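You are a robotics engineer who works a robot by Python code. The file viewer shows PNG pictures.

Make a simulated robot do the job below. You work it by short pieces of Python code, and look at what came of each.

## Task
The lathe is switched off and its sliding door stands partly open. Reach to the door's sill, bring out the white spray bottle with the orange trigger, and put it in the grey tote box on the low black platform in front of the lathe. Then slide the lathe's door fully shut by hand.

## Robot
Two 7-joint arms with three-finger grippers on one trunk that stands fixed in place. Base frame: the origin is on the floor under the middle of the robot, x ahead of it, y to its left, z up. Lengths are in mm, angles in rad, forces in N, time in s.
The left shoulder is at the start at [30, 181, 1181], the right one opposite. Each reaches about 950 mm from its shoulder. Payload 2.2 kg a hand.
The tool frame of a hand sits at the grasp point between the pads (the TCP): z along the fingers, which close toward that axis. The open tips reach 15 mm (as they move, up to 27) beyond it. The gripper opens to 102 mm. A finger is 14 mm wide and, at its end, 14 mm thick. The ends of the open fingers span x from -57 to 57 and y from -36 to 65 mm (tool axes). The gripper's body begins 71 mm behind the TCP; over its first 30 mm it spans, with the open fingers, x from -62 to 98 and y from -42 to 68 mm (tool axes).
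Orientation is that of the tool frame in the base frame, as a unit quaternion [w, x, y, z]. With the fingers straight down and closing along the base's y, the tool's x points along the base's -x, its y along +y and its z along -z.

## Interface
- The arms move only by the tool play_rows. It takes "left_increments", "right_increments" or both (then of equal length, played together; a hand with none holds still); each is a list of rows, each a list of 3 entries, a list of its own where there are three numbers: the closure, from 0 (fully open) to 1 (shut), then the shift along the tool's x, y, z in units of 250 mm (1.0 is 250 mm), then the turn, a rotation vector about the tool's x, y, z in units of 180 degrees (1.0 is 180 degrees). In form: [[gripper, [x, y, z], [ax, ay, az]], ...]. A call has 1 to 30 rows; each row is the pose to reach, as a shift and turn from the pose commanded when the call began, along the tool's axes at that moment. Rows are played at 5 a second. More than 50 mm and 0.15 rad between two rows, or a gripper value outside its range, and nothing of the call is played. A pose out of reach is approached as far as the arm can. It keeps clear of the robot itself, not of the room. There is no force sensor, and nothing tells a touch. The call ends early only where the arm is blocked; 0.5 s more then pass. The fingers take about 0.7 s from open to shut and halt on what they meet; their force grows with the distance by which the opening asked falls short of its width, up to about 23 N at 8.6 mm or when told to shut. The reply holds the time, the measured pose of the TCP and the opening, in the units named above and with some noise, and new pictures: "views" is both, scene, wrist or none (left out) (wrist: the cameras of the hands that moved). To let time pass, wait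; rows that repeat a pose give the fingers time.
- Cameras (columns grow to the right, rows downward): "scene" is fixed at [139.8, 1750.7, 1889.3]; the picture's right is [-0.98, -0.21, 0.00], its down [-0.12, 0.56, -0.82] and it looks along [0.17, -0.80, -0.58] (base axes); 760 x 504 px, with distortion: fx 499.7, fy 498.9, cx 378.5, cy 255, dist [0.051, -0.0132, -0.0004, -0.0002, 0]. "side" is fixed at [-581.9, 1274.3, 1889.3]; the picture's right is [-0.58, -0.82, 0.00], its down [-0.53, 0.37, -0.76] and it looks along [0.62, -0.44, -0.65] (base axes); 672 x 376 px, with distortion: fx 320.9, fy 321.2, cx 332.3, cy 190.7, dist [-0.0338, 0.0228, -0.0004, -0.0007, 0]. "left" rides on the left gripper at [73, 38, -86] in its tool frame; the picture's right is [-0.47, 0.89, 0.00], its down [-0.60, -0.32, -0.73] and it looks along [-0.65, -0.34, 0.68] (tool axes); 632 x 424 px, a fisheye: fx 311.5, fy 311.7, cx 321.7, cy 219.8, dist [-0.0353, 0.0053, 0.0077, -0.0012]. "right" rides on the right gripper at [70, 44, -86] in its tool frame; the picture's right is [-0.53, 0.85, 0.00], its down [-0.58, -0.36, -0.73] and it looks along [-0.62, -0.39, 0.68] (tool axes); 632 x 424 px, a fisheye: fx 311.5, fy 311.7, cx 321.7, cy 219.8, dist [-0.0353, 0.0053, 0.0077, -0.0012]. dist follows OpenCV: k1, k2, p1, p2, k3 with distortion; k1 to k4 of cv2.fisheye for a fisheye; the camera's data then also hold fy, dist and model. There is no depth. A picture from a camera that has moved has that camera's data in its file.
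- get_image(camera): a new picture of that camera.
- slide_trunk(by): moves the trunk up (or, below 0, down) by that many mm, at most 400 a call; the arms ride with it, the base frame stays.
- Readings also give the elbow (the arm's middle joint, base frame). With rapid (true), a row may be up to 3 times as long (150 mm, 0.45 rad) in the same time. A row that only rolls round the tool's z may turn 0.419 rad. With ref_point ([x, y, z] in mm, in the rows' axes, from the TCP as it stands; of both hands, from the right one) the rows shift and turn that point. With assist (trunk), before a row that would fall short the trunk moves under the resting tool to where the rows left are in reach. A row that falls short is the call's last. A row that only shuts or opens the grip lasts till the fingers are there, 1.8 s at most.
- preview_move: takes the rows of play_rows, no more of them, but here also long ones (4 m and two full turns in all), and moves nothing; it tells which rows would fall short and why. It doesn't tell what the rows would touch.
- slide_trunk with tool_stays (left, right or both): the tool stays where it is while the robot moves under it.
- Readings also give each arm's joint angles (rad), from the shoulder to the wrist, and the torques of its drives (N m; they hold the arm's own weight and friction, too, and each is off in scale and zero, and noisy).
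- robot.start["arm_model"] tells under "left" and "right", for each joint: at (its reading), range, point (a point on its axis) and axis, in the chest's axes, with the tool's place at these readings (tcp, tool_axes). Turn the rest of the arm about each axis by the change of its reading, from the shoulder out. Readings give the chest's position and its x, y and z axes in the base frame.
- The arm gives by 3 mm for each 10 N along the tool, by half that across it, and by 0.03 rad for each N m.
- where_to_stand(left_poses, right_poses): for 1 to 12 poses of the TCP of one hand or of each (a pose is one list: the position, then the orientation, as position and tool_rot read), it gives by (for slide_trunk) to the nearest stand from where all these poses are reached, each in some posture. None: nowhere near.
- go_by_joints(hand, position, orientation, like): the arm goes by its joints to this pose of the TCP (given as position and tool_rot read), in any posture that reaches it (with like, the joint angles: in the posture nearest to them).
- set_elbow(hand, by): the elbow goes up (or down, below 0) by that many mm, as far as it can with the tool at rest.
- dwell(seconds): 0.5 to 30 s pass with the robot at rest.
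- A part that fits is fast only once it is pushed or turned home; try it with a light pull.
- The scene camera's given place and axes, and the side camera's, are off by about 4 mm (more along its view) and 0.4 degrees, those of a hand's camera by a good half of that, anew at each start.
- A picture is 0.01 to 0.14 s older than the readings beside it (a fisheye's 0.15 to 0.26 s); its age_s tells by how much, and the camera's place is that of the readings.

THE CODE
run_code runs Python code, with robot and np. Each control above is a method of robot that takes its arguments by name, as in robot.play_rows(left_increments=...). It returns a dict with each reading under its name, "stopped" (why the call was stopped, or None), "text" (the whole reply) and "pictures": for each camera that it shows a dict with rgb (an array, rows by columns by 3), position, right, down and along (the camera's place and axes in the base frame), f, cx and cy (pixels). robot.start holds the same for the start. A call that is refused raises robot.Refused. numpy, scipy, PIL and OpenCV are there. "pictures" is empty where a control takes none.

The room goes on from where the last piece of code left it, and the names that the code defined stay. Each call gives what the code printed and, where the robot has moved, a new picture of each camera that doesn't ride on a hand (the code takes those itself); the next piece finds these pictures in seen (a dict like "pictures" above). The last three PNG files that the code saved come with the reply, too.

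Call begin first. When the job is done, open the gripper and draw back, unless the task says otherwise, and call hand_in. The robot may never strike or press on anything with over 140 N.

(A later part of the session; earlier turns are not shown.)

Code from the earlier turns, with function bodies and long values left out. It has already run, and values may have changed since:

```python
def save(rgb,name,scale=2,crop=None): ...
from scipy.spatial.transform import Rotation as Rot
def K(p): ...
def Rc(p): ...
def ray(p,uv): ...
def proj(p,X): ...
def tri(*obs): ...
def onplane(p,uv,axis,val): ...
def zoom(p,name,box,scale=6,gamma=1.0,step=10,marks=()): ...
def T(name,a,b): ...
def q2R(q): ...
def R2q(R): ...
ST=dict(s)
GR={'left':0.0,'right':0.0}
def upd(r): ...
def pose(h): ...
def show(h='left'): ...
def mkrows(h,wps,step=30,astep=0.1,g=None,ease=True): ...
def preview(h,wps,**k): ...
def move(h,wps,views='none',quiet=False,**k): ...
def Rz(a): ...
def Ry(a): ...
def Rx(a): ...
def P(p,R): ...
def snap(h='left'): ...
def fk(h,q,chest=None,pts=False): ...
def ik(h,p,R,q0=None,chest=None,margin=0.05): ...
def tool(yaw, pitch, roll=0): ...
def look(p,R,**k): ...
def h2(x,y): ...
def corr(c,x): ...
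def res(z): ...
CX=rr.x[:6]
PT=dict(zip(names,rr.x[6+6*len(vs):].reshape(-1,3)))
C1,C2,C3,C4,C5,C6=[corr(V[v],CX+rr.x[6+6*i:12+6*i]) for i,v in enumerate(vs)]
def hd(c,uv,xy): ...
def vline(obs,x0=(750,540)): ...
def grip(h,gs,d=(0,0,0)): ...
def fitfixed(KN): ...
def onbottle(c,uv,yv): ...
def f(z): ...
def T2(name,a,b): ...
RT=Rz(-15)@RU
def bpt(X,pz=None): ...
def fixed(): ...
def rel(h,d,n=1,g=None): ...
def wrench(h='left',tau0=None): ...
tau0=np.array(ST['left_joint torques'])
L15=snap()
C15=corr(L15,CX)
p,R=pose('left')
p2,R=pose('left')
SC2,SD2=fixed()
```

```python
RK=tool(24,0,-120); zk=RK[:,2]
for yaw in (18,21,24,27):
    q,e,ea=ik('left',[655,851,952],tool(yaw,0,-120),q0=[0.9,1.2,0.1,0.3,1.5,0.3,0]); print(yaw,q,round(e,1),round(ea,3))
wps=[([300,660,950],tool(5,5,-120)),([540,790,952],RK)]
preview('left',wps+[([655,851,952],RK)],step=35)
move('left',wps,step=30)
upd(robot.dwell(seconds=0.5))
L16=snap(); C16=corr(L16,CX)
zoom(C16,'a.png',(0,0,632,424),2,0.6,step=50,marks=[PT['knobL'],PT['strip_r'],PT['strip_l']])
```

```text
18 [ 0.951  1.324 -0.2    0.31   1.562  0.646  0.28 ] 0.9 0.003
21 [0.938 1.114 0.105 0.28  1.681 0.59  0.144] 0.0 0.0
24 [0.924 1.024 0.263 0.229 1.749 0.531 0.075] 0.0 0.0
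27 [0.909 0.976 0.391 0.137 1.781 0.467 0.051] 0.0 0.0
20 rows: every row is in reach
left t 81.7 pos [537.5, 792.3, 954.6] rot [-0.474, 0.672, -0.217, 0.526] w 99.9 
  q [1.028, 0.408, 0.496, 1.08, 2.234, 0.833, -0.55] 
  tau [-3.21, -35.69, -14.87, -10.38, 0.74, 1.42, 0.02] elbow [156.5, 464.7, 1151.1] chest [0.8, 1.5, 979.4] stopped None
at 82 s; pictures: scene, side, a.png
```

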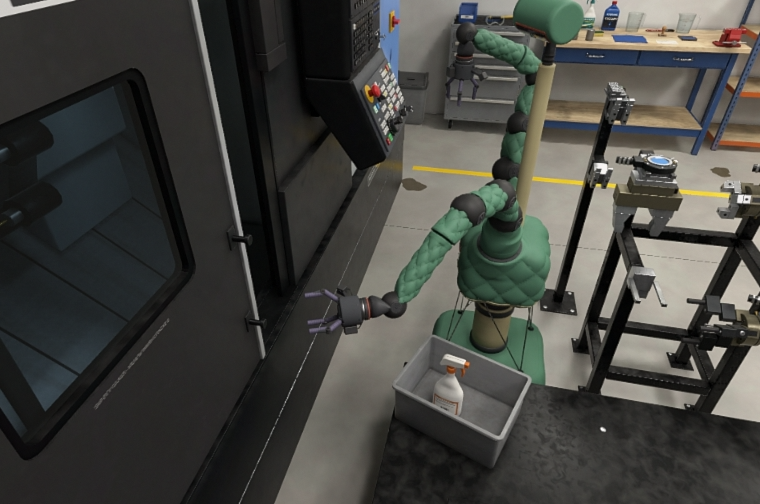

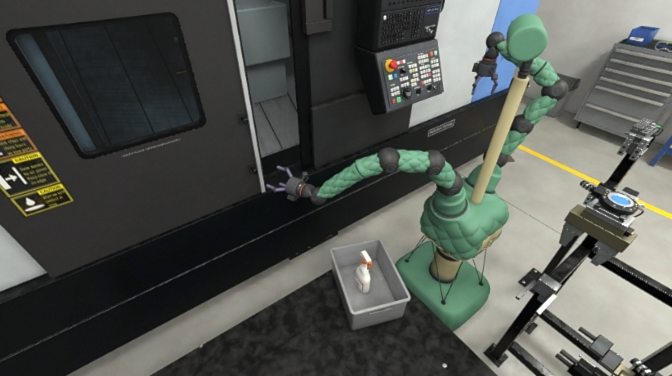

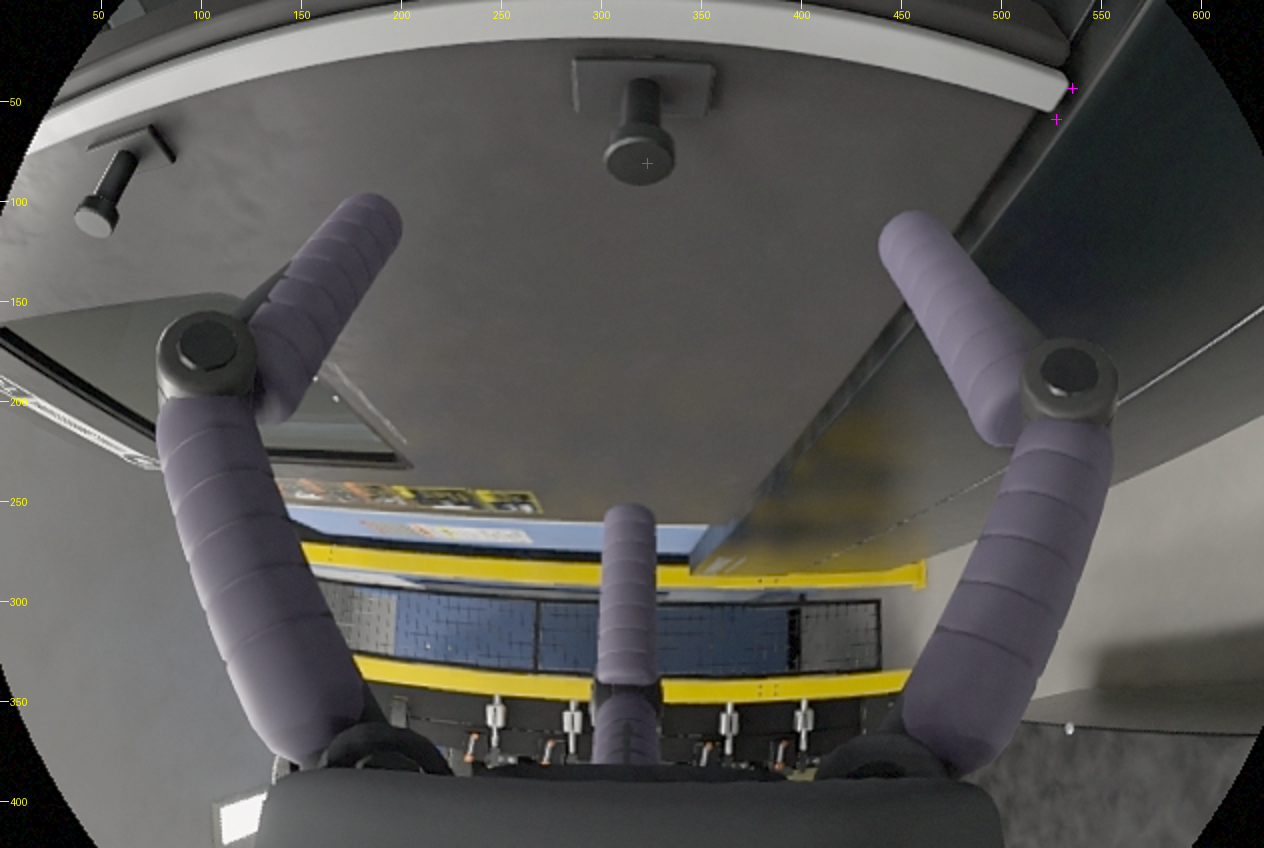

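```python
L17=look(np.array([655,851,954.5])-62*zk,RK,step=15); C17=corr(L17,CX)
zoom(C16,'a.png',(270,10,380,105),8,0.6)
zoom(C17,'b.png',(250,40,390,170),7,0.6)
```

```text
left t 85.0 pos [598.4, 827.1, 953.9] rot [-0.474, 0.672, -0.217, 0.526] w 99.9 
  q [0.972, 0.651, 0.346, 0.841, 2.159, 0.703, -0.422] 
  tau [-4.4, -38.44, -15.49, -11.48, 0.92, 1.27, -0.02] elbow [193.3, 483.8, 1106.6] chest [1.0, 1.7, 979.3] stopped None
at 85 s; pictures: scene, side, a.png, b.png
```

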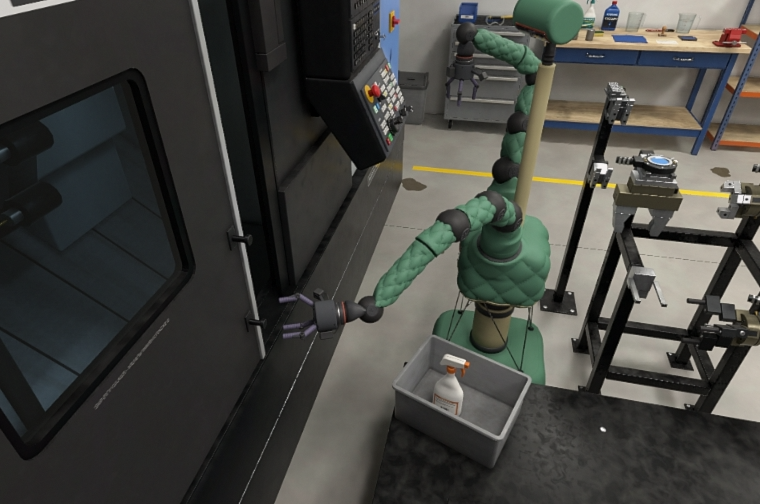

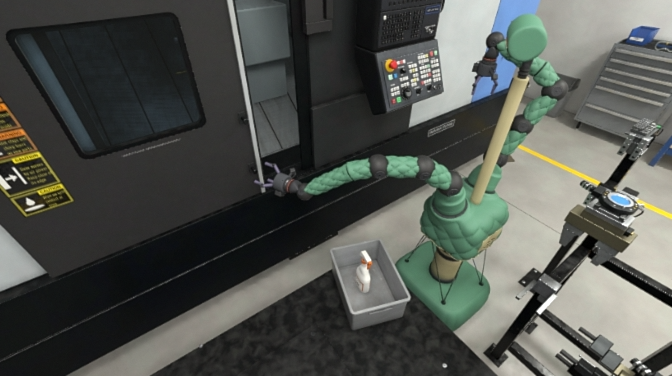

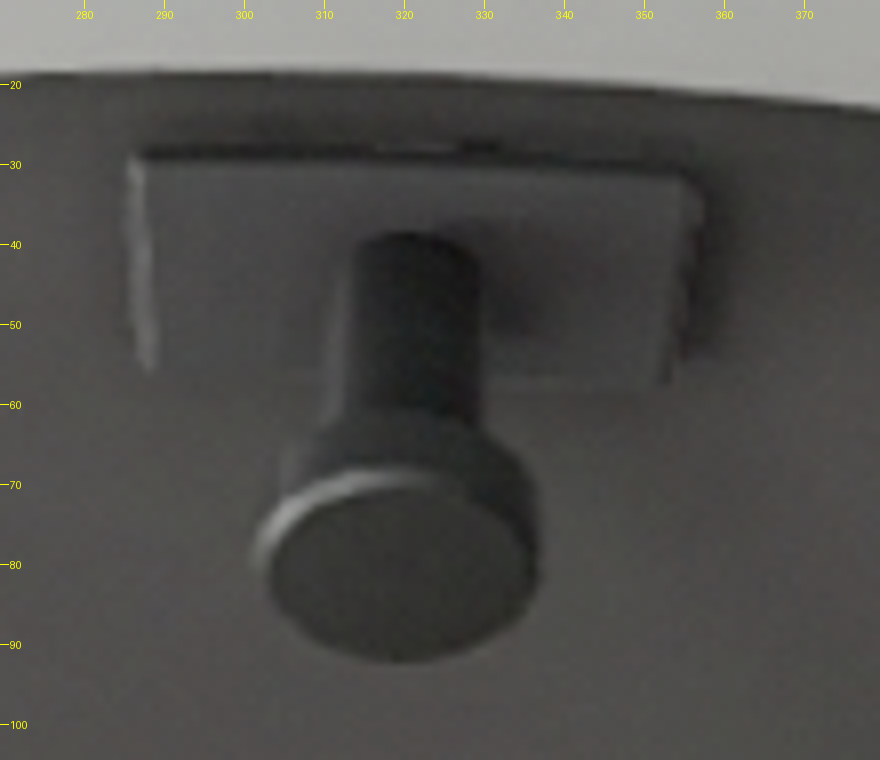

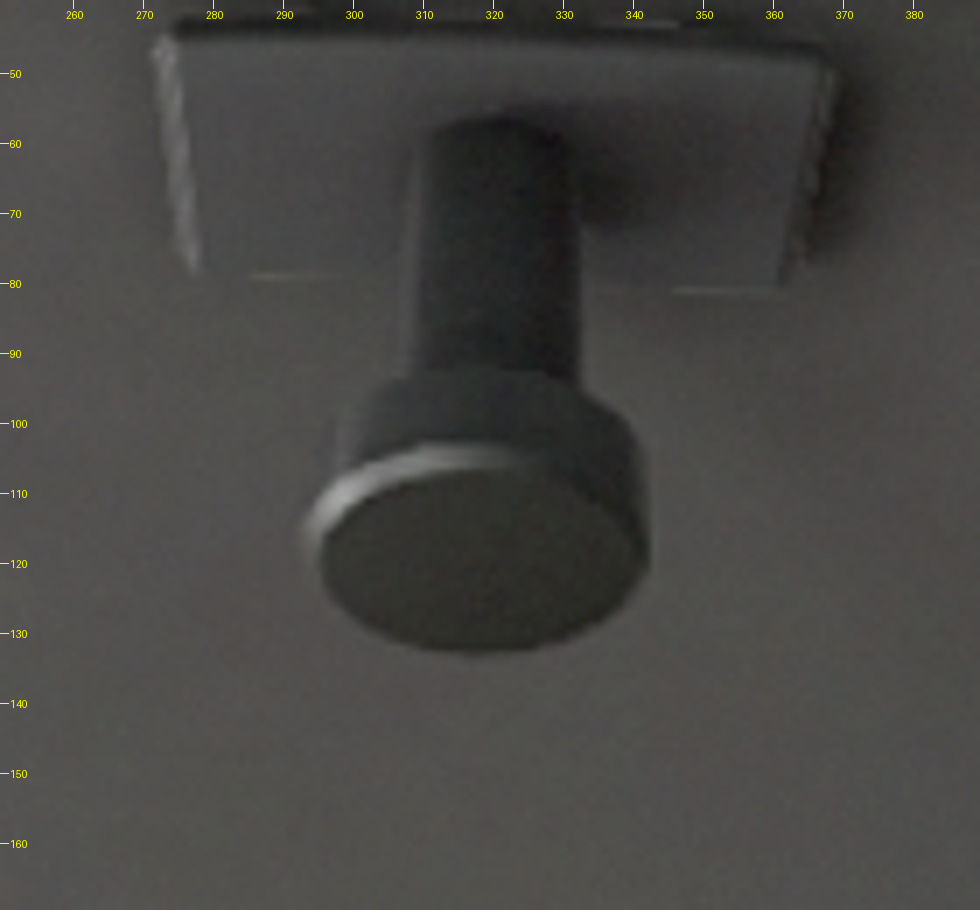

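```python
kf=tri((C16,(319.3,81.2)),(C17,(318.2,119.5)),(C2,(431,156.5)),(C4,h2(717,643)),(C3,(372,257.5))); print('face',kf)
print('plate top -y',tri((C16,(287.5,30)),(C17,(274,45.5)),(C2,(410.5,198)),(C3,(345.5,227))))
print('plate top +y',tri((C16,(289,56)),(C17,(278.5,78.5)),(C2,(434.5,198)),(C3,(344,241))))
print('plate bot -y',tri((C16,(355,32)),(C17,(366,48.5)),(C2,(406,155.5))))
KF=kf[0]
for uv in [(293.5,117),(342.5,118),(318,133),(318,103)]: print(onplane(C17,uv,0,KF[0]+1).round(1))
print('head back edge',onplane(C17,(320,92),1,KF[1]-13),'shaft',onplane(C17,(307,80),1,KF[1]),onplane(C17,(332.5,80),1,KF[1]))
print('door rail edge, pts on z=775:')
for c,uv in [(C2,(340,56.5)),(C2,(470,69)),(C2,(200,75)),(C6,h2(1200,445)),(C6,h2(60,540))]: print(onplane(c,uv,2,775).round(1))
```

```text
face (array([652.059, 849.763, 953.786]), [1.5, 1.1, 1.6, 1.1, 1.2])
plate top -y (array([695.623, 835.511, 980.662]), [1.1, 0.9, 1.5, 1.4])
plate top +y (array([695.188, 863.73 , 980.25 ]), [1.3, 0.5, 1.4, 1.4])
plate bot -y (array([696.863, 836.531, 928.452]), [1.7, 0.5, 2.2])
[653.1 850.6 967.6]
[653.1 849.8 942.1]
[653.1 864.8 954.4]
[653.1 838.5 955.1]
head back edge [659.096 836.763 954.381] shaft [680.297 849.763 961.896] [681.146 849.763 947.386]
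door rail edge, pts on z=775:
[684.5 766.1 775. ]
[685.5 959.8 775. ]
[703.5 560.  775. ]
[700.1 194.1 775. ]
[ 689.2 1252.8  775. ]
at 85 s; pictures: none, as the robot has not moved
```

```python
PK=np.array([654,849.6,954.5])
grip('left',[0.35])
L18=look(PK,RK,step=10); C18=corr(L18,CX)
zoom(C18,'a.png',(0,0,632,424),2,0.6,step=50,marks=[[652,850.5,954.5]])
```

```text
left t 86.0 pos [598.6, 826.9, 953.4] rot [-0.474, 0.673, -0.217, 0.525] w 63.8 
  q [0.972, 0.651, 0.344, 0.841, 2.159, 0.702, -0.421] 
  tau [-4.34, -38.71, -15.24, -11.46, 0.94, 1.31, -0.03] elbow [193.3, 483.8, 1106.6] chest [1.0, 1.7, 979.3] stopped None
left t 88.4 pos [654.0, 849.7, 954.8] rot [-0.474, 0.673, -0.219, 0.524] w 63.8 
  q [0.922, 0.986, 0.084, 0.565, 1.946, 0.564, -0.155] 
  tau [-5.36, -42.18, -15.85, -12.17, 1.07, 1.02, -0.07] elbow [235.8, 491.7, 1039.4] chest [1.2, 1.7, 979.4] stopped None
at 88 s; pictures: scene, side, a.png
```

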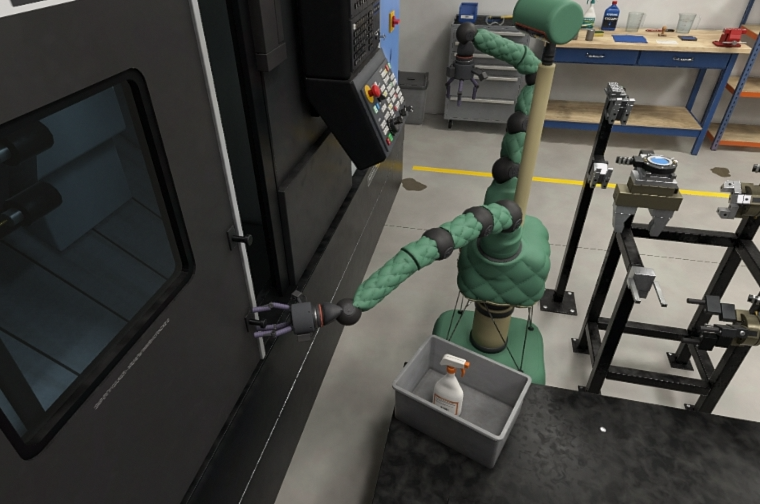

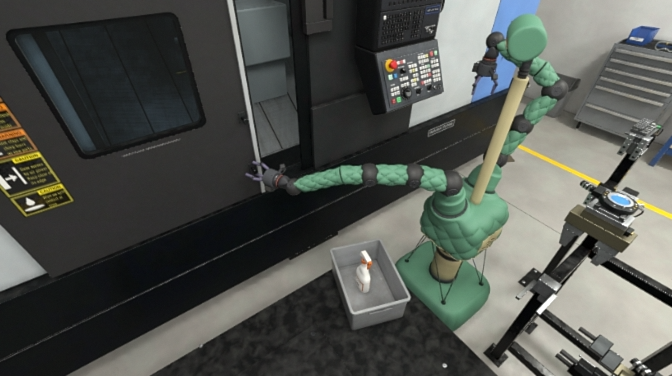

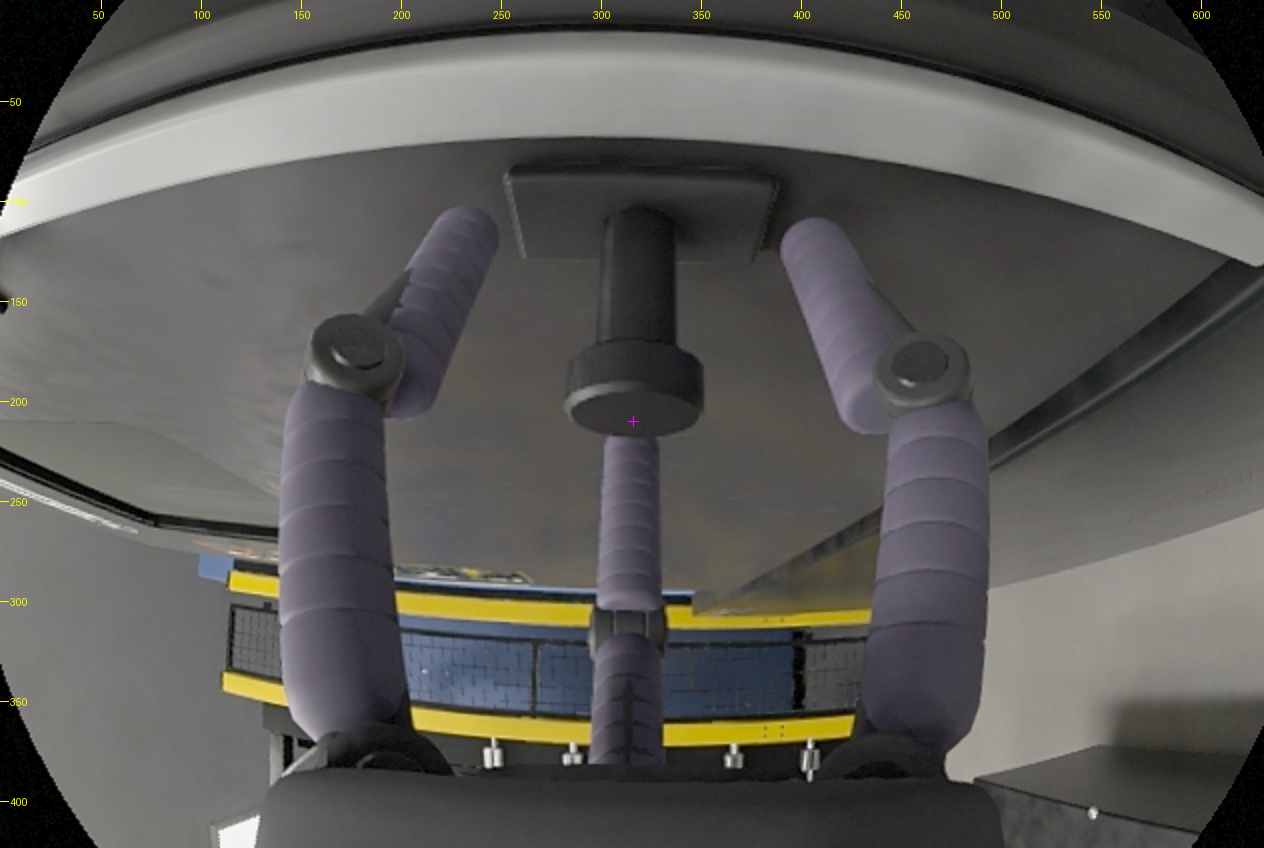

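```python
tau0=np.array(ST['left_joint torques'])
grip('left',[0.5,0.62,0.72,0.8,1.0,1.0]); print(wrench('left',tau0).round(1))
for i in range(6):
    rel('left',[0,-5,0]); F=wrench('left',tau0)
    print(ST['left_position'],ST['left_grip_width'],ST['left_joint torques'],F.round(1),ST['stopped'])
    if np.linalg.norm(F)>55: break
L19=snap(); C19=corr(L19,CX)
zoom(C19,'a.png',(0,0,632,424),2,0.6,step=50,marks=[[652,850.5,954.5]])
```

```text
left t 90.8 pos [654.2, 850.2, 955.0] rot [-0.473, 0.673, -0.219, 0.525] w 24.2 
  q [0.922, 0.986, 0.084, 0.564, 1.948, 0.564, -0.155] 
  tau [-6.34, -39.88, -14.88, -11.43, 0.85, 1.41, -0.15] elbow [235.8, 491.7, 1039.4] chest [3.6, 0.9, 980.1] stopped None
[1.  3.3 0.9]
[654.2, 850.1, 955.0] 24.2 [-10.97, -40.08, -13.59, -9.06, -0.23, 2.96, -0.05] [ 5.7 16.   0.8] None
[653.6, 844.6, 955.6] 24.2 [-12.11, -39.57, -13.28, -8.49, -0.86, 3.41, 0.04] [ 8.6 21.1  0.7] None
[655.6, 838.7, 955.5] 24.2 [-12.78, -39.16, -13.26, -8.35, -0.85, 3.38, -0.03] [ 7.1 20.6  0.5] None
[654.6, 835.4, 955.1] 24.2 [-14.92, -40.31, -13.82, -8.73, -0.85, 3.82, -0.01] [ 5.2 21.6 -0.9] None
[655.3, 830.5, 955.3] 24.2 [-14.35, -38.15, -13.49, -8.78, -1.02, 3.54, 0.0] [ 4.4 20.5 -0. ] None
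[653.9, 824.1, 955.1] 24.2 [-14.43, -38.78, -13.12, -8.21, -0.99, 3.46, -0.05] [ 5.1 21.1  0.1] None
at 96 s; pictures: scene, side, a.png
```

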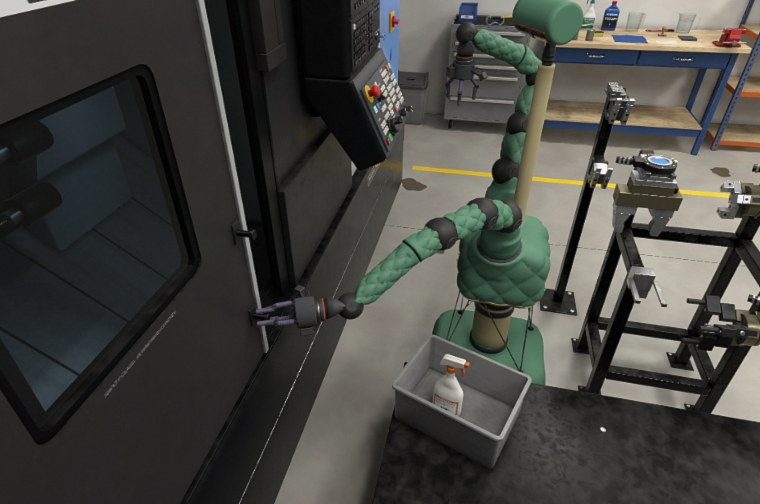

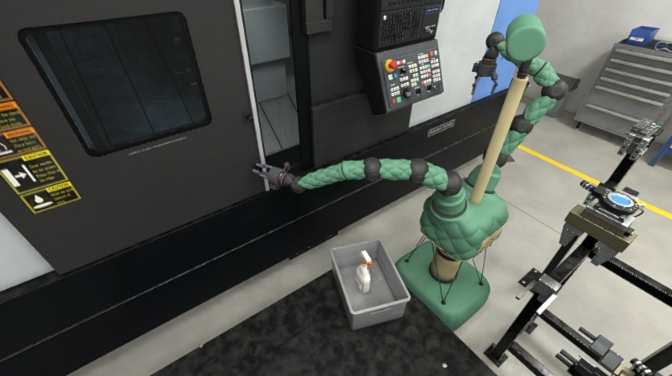

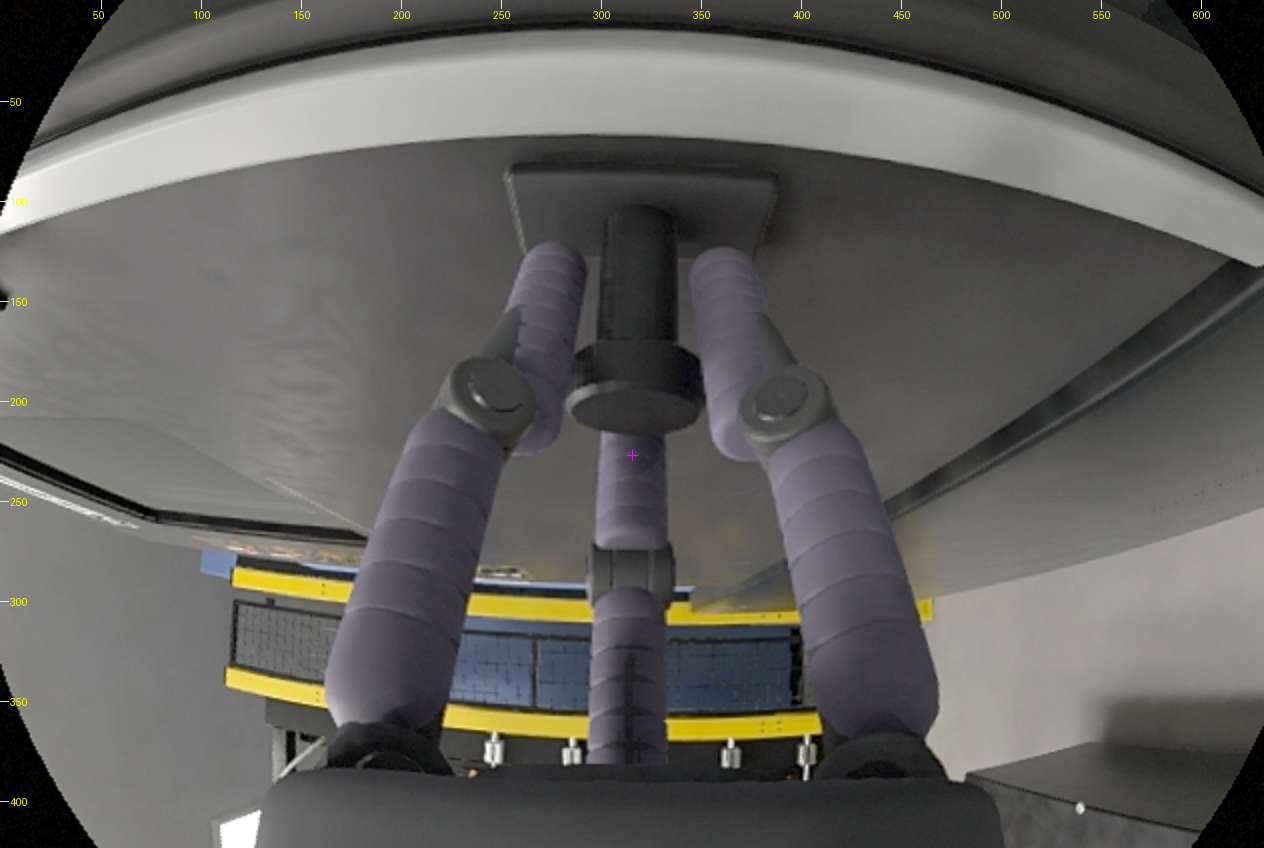

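```python
for i in range(8):
    rel('left',[0,-25,0],n=3); F=wrench('left',tau0)
    print(ST['left_position'],ST['left_grip_width'],ST['left_joint torques'],F.round(1),ST['left_elbow'],ST['stopped'])
    if np.linalg.norm(F)>45 or ST['stopped']: break
L20=snap(); C20=corr(L20,CX)
zoom(C20,'a.png',(0,0,632,424),2,0.6,step=50)
SC3,SD3=fixed()
zoom(SD3,'b.png',(250,0,370,200),5,0.55)
zoom(SC3,'c.png',(220,150,380,340),5,0.55)
```

```text
[655.2, 795.7, 955.4] 24.2 [-12.28, -38.03, -13.84, -9.08, -0.62, 2.57, -0.06] [ 2.2 14.7  0.1] [224.2, 467.3, 1095.2] None
[652.9, 770.1, 955.9] 24.2 [-11.13, -35.91, -14.28, -9.69, -0.87, 2.58, -0.01] [ 3.4 14.7 -0.3] [218.5, 455.3, 1112.0] None
[652.0, 746.4, 956.0] 24.2 [-12.54, -34.8, -13.78, -9.2, -1.29, 2.47, 0.0] [ 1.2 15.4 -0. ] [216.1, 446.1, 1122.6] None
[653.5, 720.9, 954.6] 24.2 [-11.64, -32.43, -12.75, -7.9, -1.46, 2.09, -0.01] [ 2.9 16.2  1.3] [211.4, 437.6, 1138.1] None
[653.0, 696.2, 955.1] 24.2 [-11.43, -30.47, -12.85, -8.54, -1.74, 1.96, 0.02] [ 0.2 14.5  1.6] [207.3, 425.2, 1148.1] None
[653.0, 670.8, 954.9] 24.2 [-11.82, -31.03, -13.38, -8.85, -1.6, 2.02, -0.04] [-1.1 13.7  0.8] [204.0, 414.4, 1155.3] None
[651.9, 646.2, 955.6] 24.6 [-11.62, -30.02, -13.61, -9.14, -2.02, 2.03, 0.01] [-1.5 13.9  0.4] [201.5, 407.0, 1164.8] None
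[651.7, 619.5, 955.6] 24.6 [-11.49, -27.98, -12.47, -7.32, -2.54, 1.85, 0.04] [ 2.4 17.5  0.8] [202.0, 393.4, 1171.3] None
at 106 s; pictures: scene, side, a.png, b.png, c.png
```

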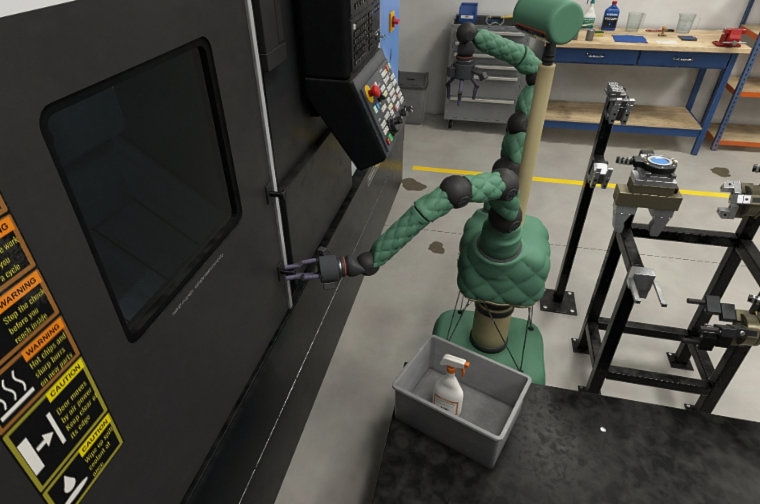

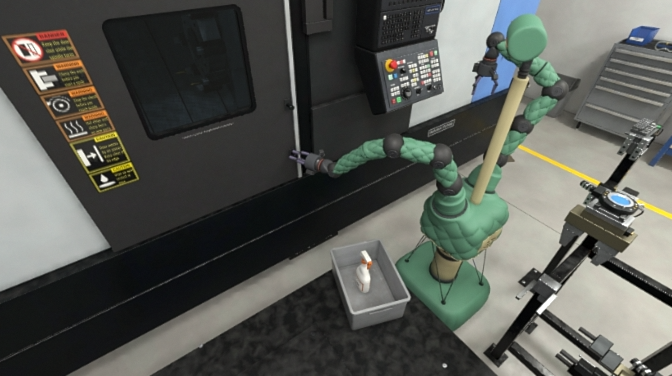

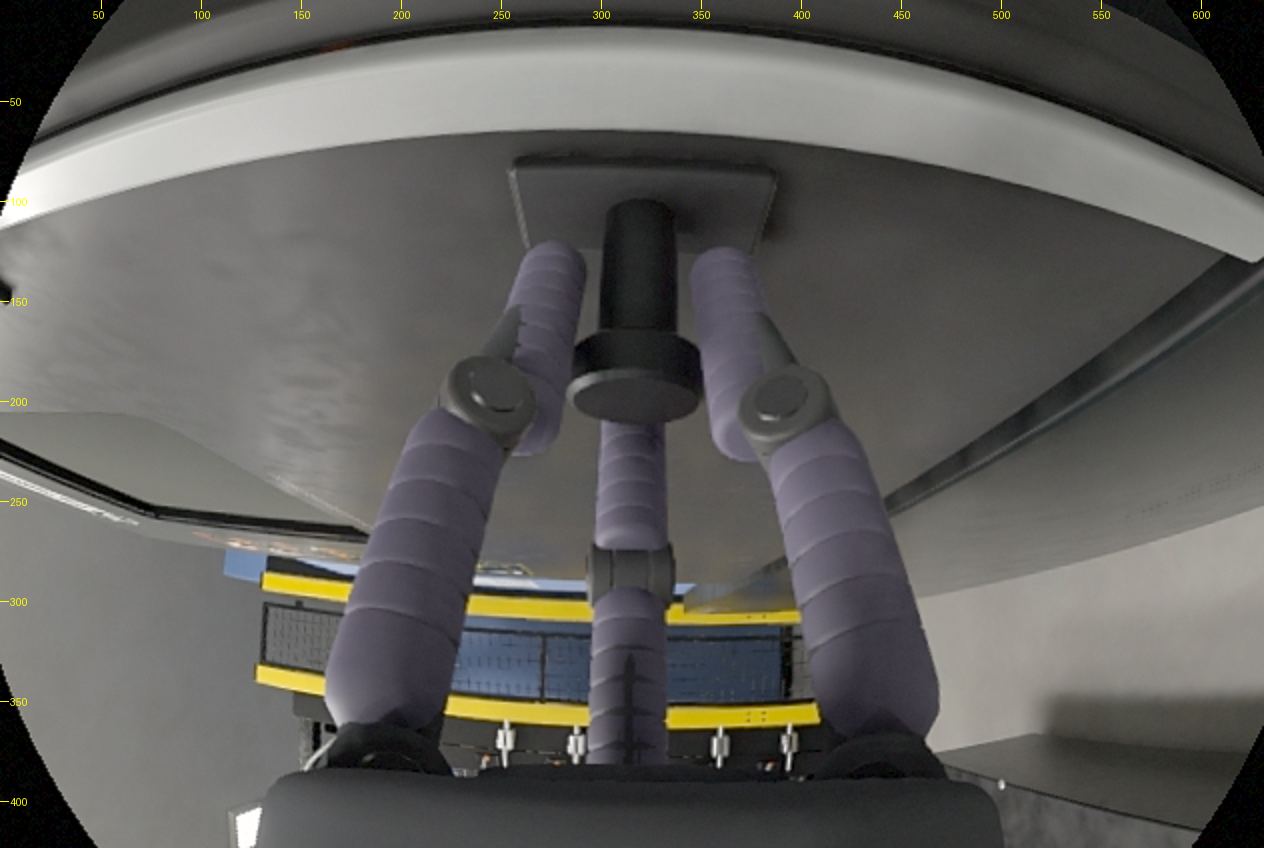

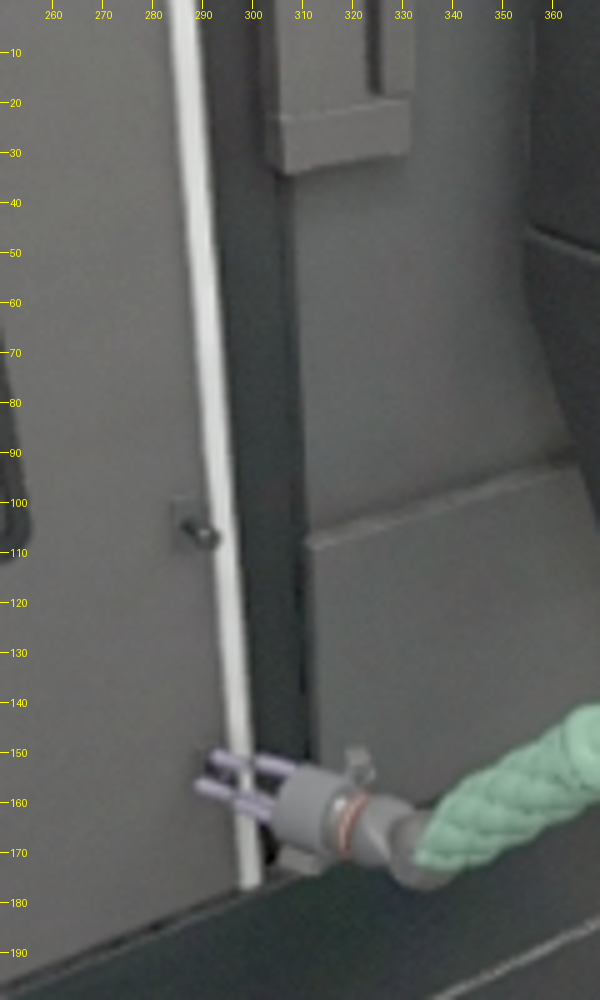

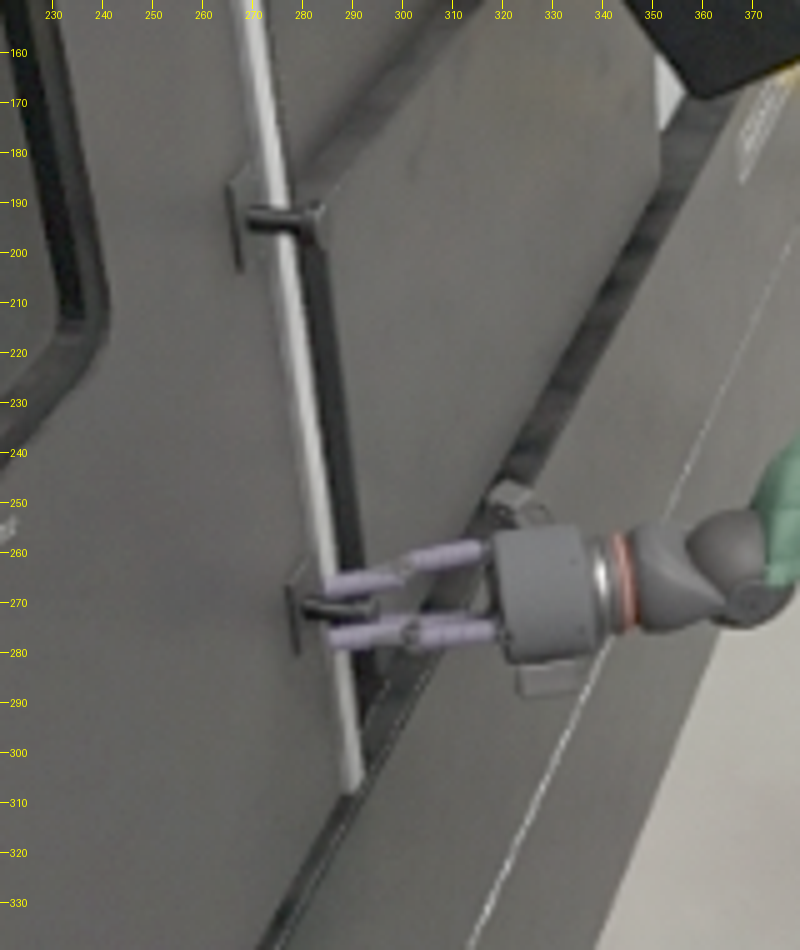

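```python
for i in range(28):
    y=ST['left_position'][1]
    st=9 if y>565 else 4
    rel('left',[0.6 if i<5 else 0,-st,0],n=2 if st>5 else 1); F=wrench('left',tau0)
    print(ST['left_position'],ST['left_grip_width'],ST['left_joint torques'],F.round(1),ST['stopped'])
    if np.linalg.norm(F)>32 or ST['stopped'] or ST['left_grip_width']>29: break
L21=snap(); C21=corr(L21,CX)
zoom(C21,'a.png',(0,0,632,424),2,0.6,step=50)
SC3,SD3=fixed()
zoom(SD3,'b.png',(250,0,370,200),5,0.55)
zoom(SC3,'c.png',(220,150,380,340),5,0.55)
```

```text
[651.6, 619.5, 955.6] 23.8 [-17.06, -27.25, -10.18, -4.34, -3.82, 1.96, -0.04] [ 4.9 28.2  0.1] None
[651.8, 606.0, 955.8] 23.8 [-15.61, -25.79, -11.33, -6.54, -3.47, 1.62, -0.01] [-3.1 21.1  1.4] None
[651.7, 598.9, 955.9] 24.3 [-17.66, -27.71, -11.44, -5.92, -4.08, 1.92, -0.03] [-0. 26. -1.] None
[651.1, 588.6, 954.3] 24.3 [-17.63, -26.98, -11.81, -6.92, -4.17, 1.98, -0.04] [-2.8 24.5 -1.2] None
[651.4, 581.3, 955.2] 24.3 [-18.44, -24.93, -10.79, -5.83, -4.52, 1.59, -0.07] [-3.7 26.   0.2] None
[651.6, 571.8, 955.6] 24.3 [-17.62, -24.53, -10.82, -6.58, -4.42, 1.45, 0.02] [-6.1 23.8  0.8] None
[651.0, 562.7, 954.4] 24.3 [-17.26, -23.74, -11.84, -7.86, -3.91, 1.61, -0.05] [-11.3  19.9   1. ] None
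[651.1, 561.1, 955.2] 24.3 [-18.67, -22.42, -10.85, -6.14, -4.54, 1.51, 0.08] [-10.   24.1   1.4] None
[651.3, 556.9, 955.2] 24.3 [-17.23, -22.55, -11.01, -6.93, -4.07, 1.65, 0.05] [-9.2 21.9  1.4] None
[651.4, 553.1, 954.3] 24.3 [-18.71, -21.59, -10.91, -7.22, -4.1, 1.58, 0.03] [-14.5  21.3   2. ] None
[653.0, 548.3, 953.5] 24.3 [-17.5, -21.44, -11.63, -7.85, -3.68, 1.8, 0.02] [-14.4  19.1   1.6] None
[653.0, 548.3, 953.5] 24.3 [-21.83, -20.36, -9.71, -5.69, -4.73, 1.93, -0.03] [-12.2  28.2   0.9] None
[653.0, 548.2, 953.5] 24.3 [-27.12, -19.43, -8.65, -5.2, -5.65, 2.01, -0.03] [-17.   34.2   0. ] None
at 118 s; pictures: scene, side, a.png, b.png, c.png
```

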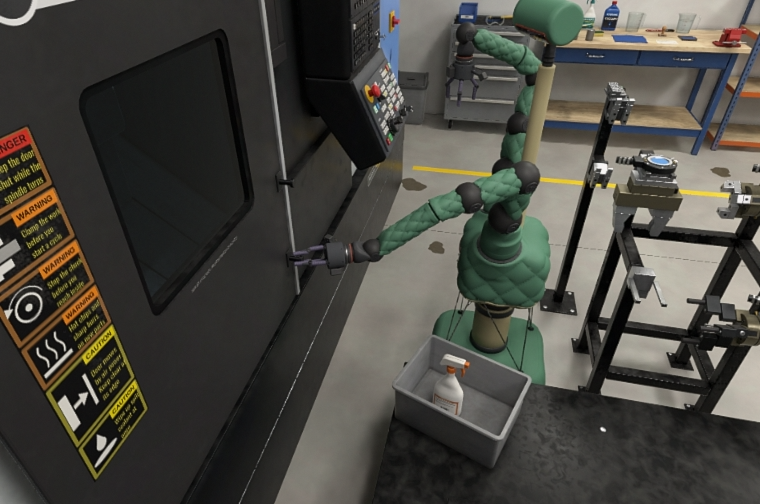

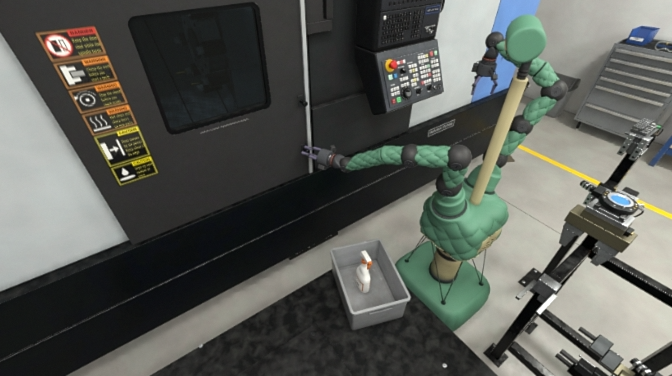

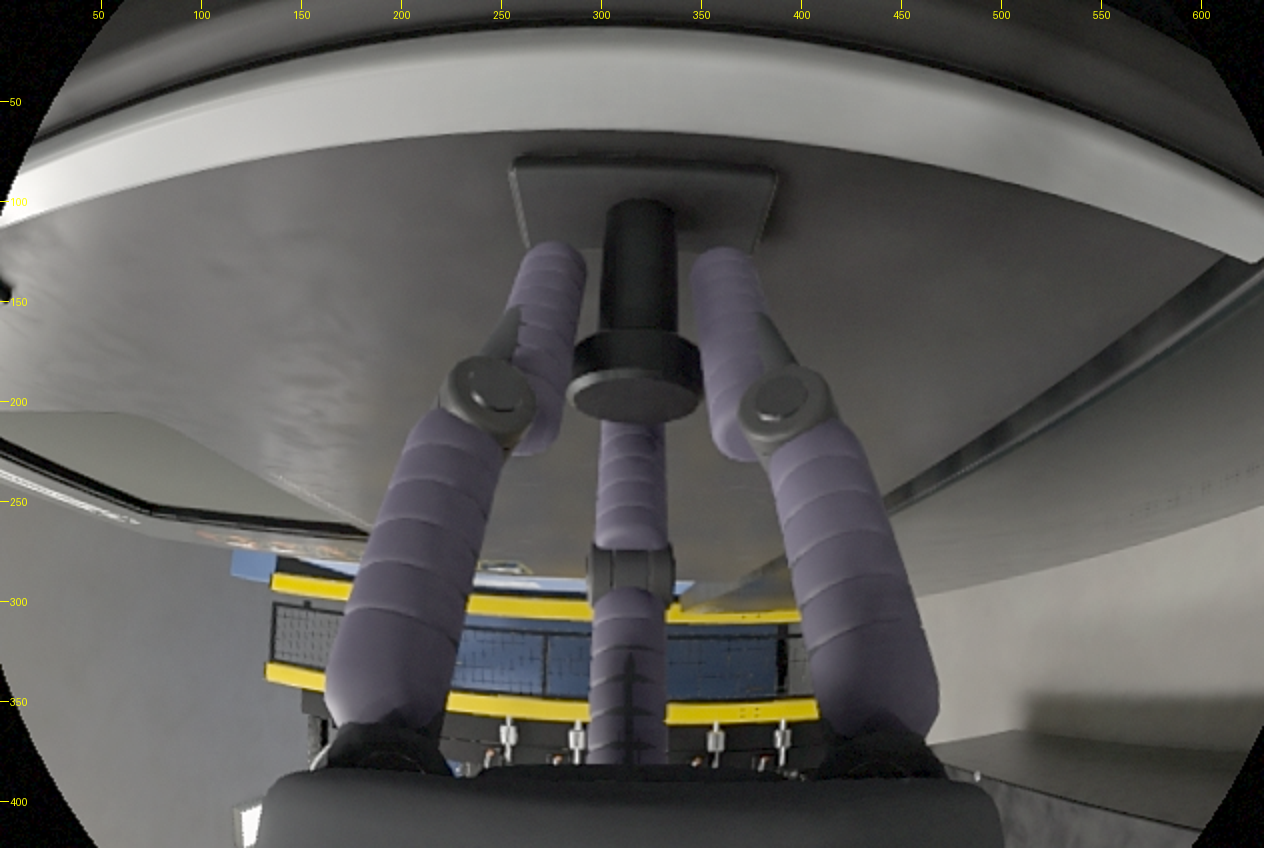

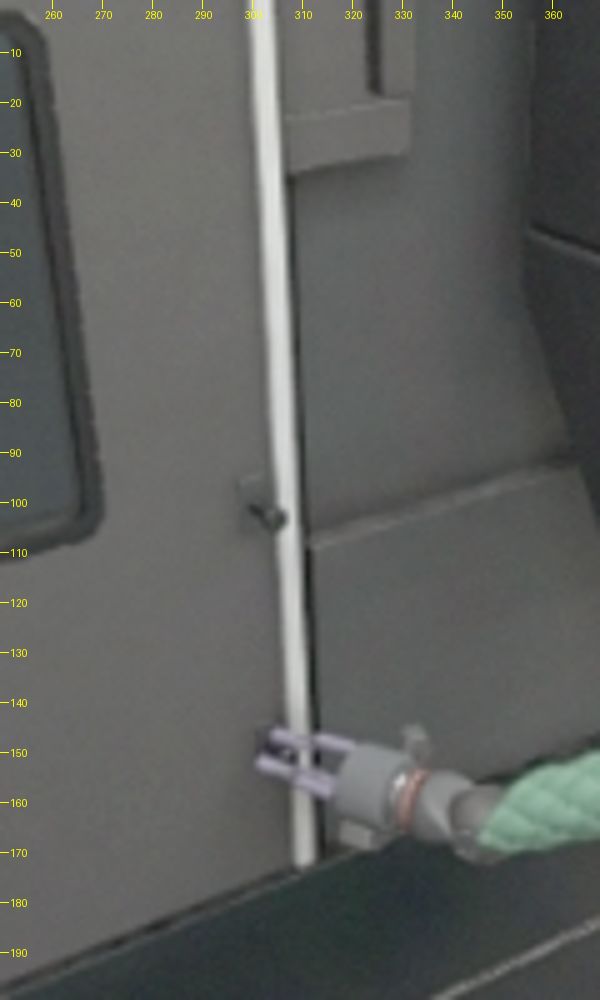

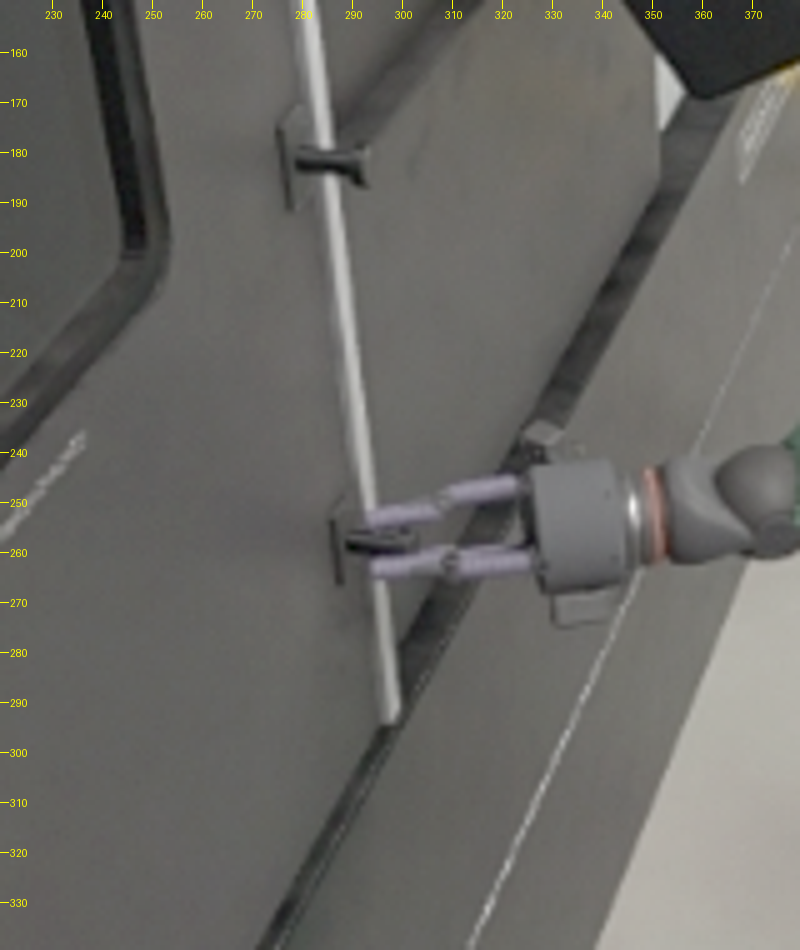

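```python
print(onplane(C2,(357.5,68),2,776),onplane(C2,(385,67.5),2,776), onplane(C6,(445,234),2,776),onplane(C6,(443,215),2,776),onplane(C6,(391,216),2,776))
for i in range(6):
    rel('left',[-0.8,-3.5,0]); F=wrench('left',tau0)
    print(ST['left_position'],ST['left_grip_width'],ST['left_joint torques'],F.round(1),ST['stopped'])
    if F[1]>52 or ST['stopped'] or ST['left_grip_width']>29: break
SC3,SD3=fixed()
zoom(SD3,'b.png',(250,0,370,200),5,0.55)
```

```text
[705.824 791.657 776.   ] [702.02  830.792 776.   ] [712.131 472.893 776.   ] [740.312 468.932 776.   ] [745.935 537.99  776.   ]
[653.0, 548.1, 953.5] 24.3 [-31.0, -19.12, -7.34, -3.12, -6.85, 2.46, -0.12] [-10.5  44.8  -2.2] None
[649.2, 545.0, 956.6] 26.3 [-31.71, -16.42, -6.58, -1.87, -7.35, 1.9, 0.02] [-16.7  44.4   0.3] None
[647.2, 543.1, 958.0] 27.7 [-33.36, -14.57, -5.23, -0.56, -7.63, 1.72, -0.03] [-16.2  47.7   1.1] None
[647.8, 540.9, 958.8] 32.0 [-32.74, -11.62, -3.98, 0.96, -8.07, 1.28, 0.06] [-17.   48.2   3.5] None
at 122 s; pictures: scene, side, b.png
```

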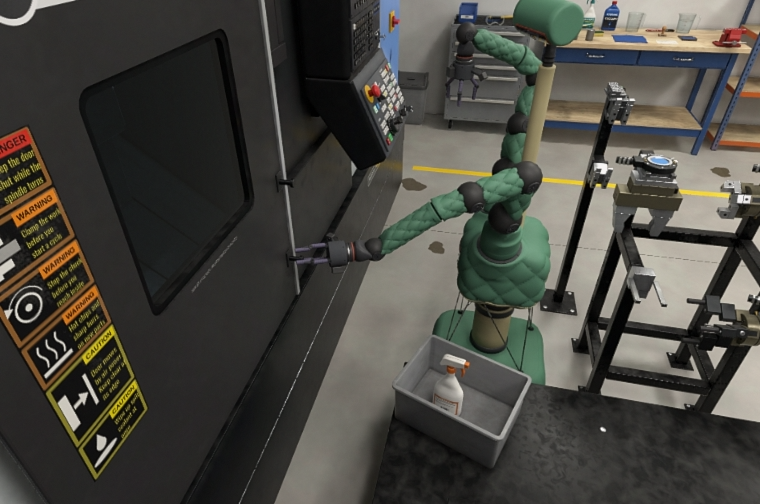

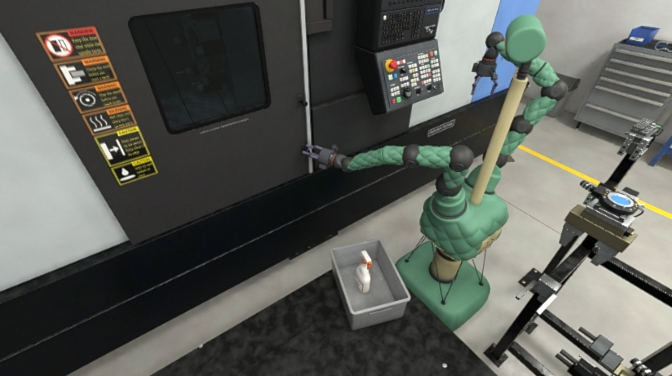

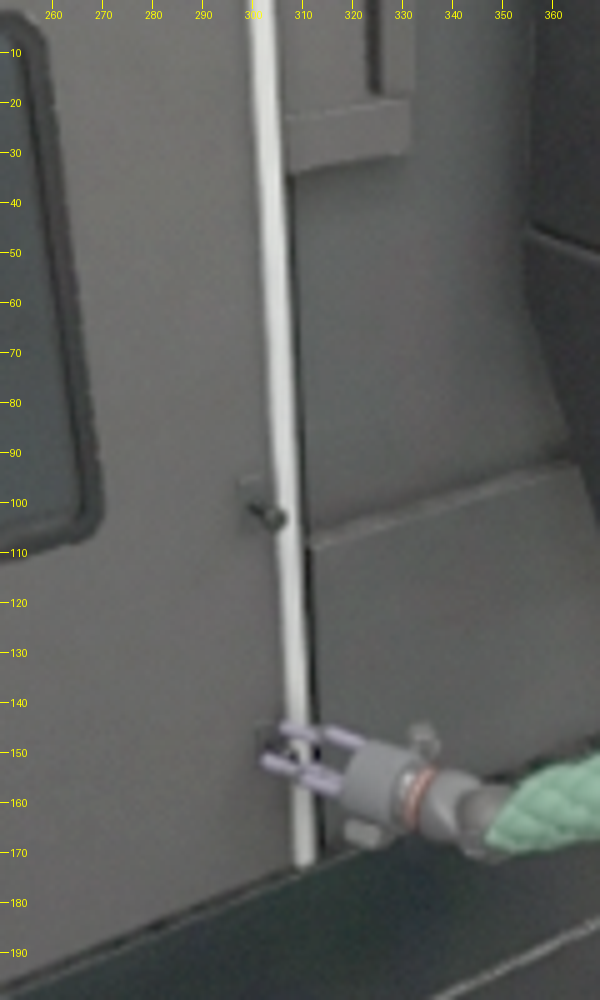

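```python
rel('left',[0,19,0],n=4); print(ST['left_position'],ST['left_grip_width'],wrench('left',tau0).round(1))
grip('left',[0.7,0.55,0.4,0.3])
p,R=pose('left')
move('left',[(p-90*R[:,2],None)],step=15)
GR['left']=0.0
L22=look([560,480,950],tool(0,60,-27),astep=0.12); C22=corr(L22,CX)
zoom(C22,'a.png',(0,0,632,424),2,0.5,step=50)
```

```text
[647.2, 542.5, 959.4] 28.3 [-24.4  13.1   8.1]
left t 127.1 pos [651.4, 536.2, 953.3] rot [-0.474, 0.672, -0.221, 0.525] w 68.9 
  q [0.555, -0.213, 1.637, 0.562, 2.841, 0.576, -1.1] 
  tau [-3.96, -23.73, -15.22, -11.34, -0.11, 1.53, 0.03] elbow [157.6, 313.5, 1114.8] chest [1.3, 0.4, 978.2] stopped None
left t 129.1 pos [569.9, 499.0, 953.5] rot [-0.474, 0.671, -0.222, 0.525] w 68.9 
  q [0.59, -0.532, 1.607, 1.087, 2.852, 0.756, -1.134] 
  tau [-2.42, -18.71, -14.67, -10.0, -0.09, 1.63, 0.0] elbow [104.6, 304.3, 1170.5] chest [1.4, 1.1, 978.1] stopped None
left t 133.8 pos [558.6, 481.5, 951.4] rot [0.252, -0.227, 0.939, -0.062] w 100.2 
  q [0.496, 0.031, 0.463, 1.395, -0.035, 0.632, -0.098] 
  tau [-3.89, -24.8, -13.01, -10.53, 0.46, -0.54, -0.04] elbow [143.3, 353.3, 1271.5] chest [1.7, 1.1, 981.6] stopped None
at 134 s; pictures: scene, side, a.png
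```

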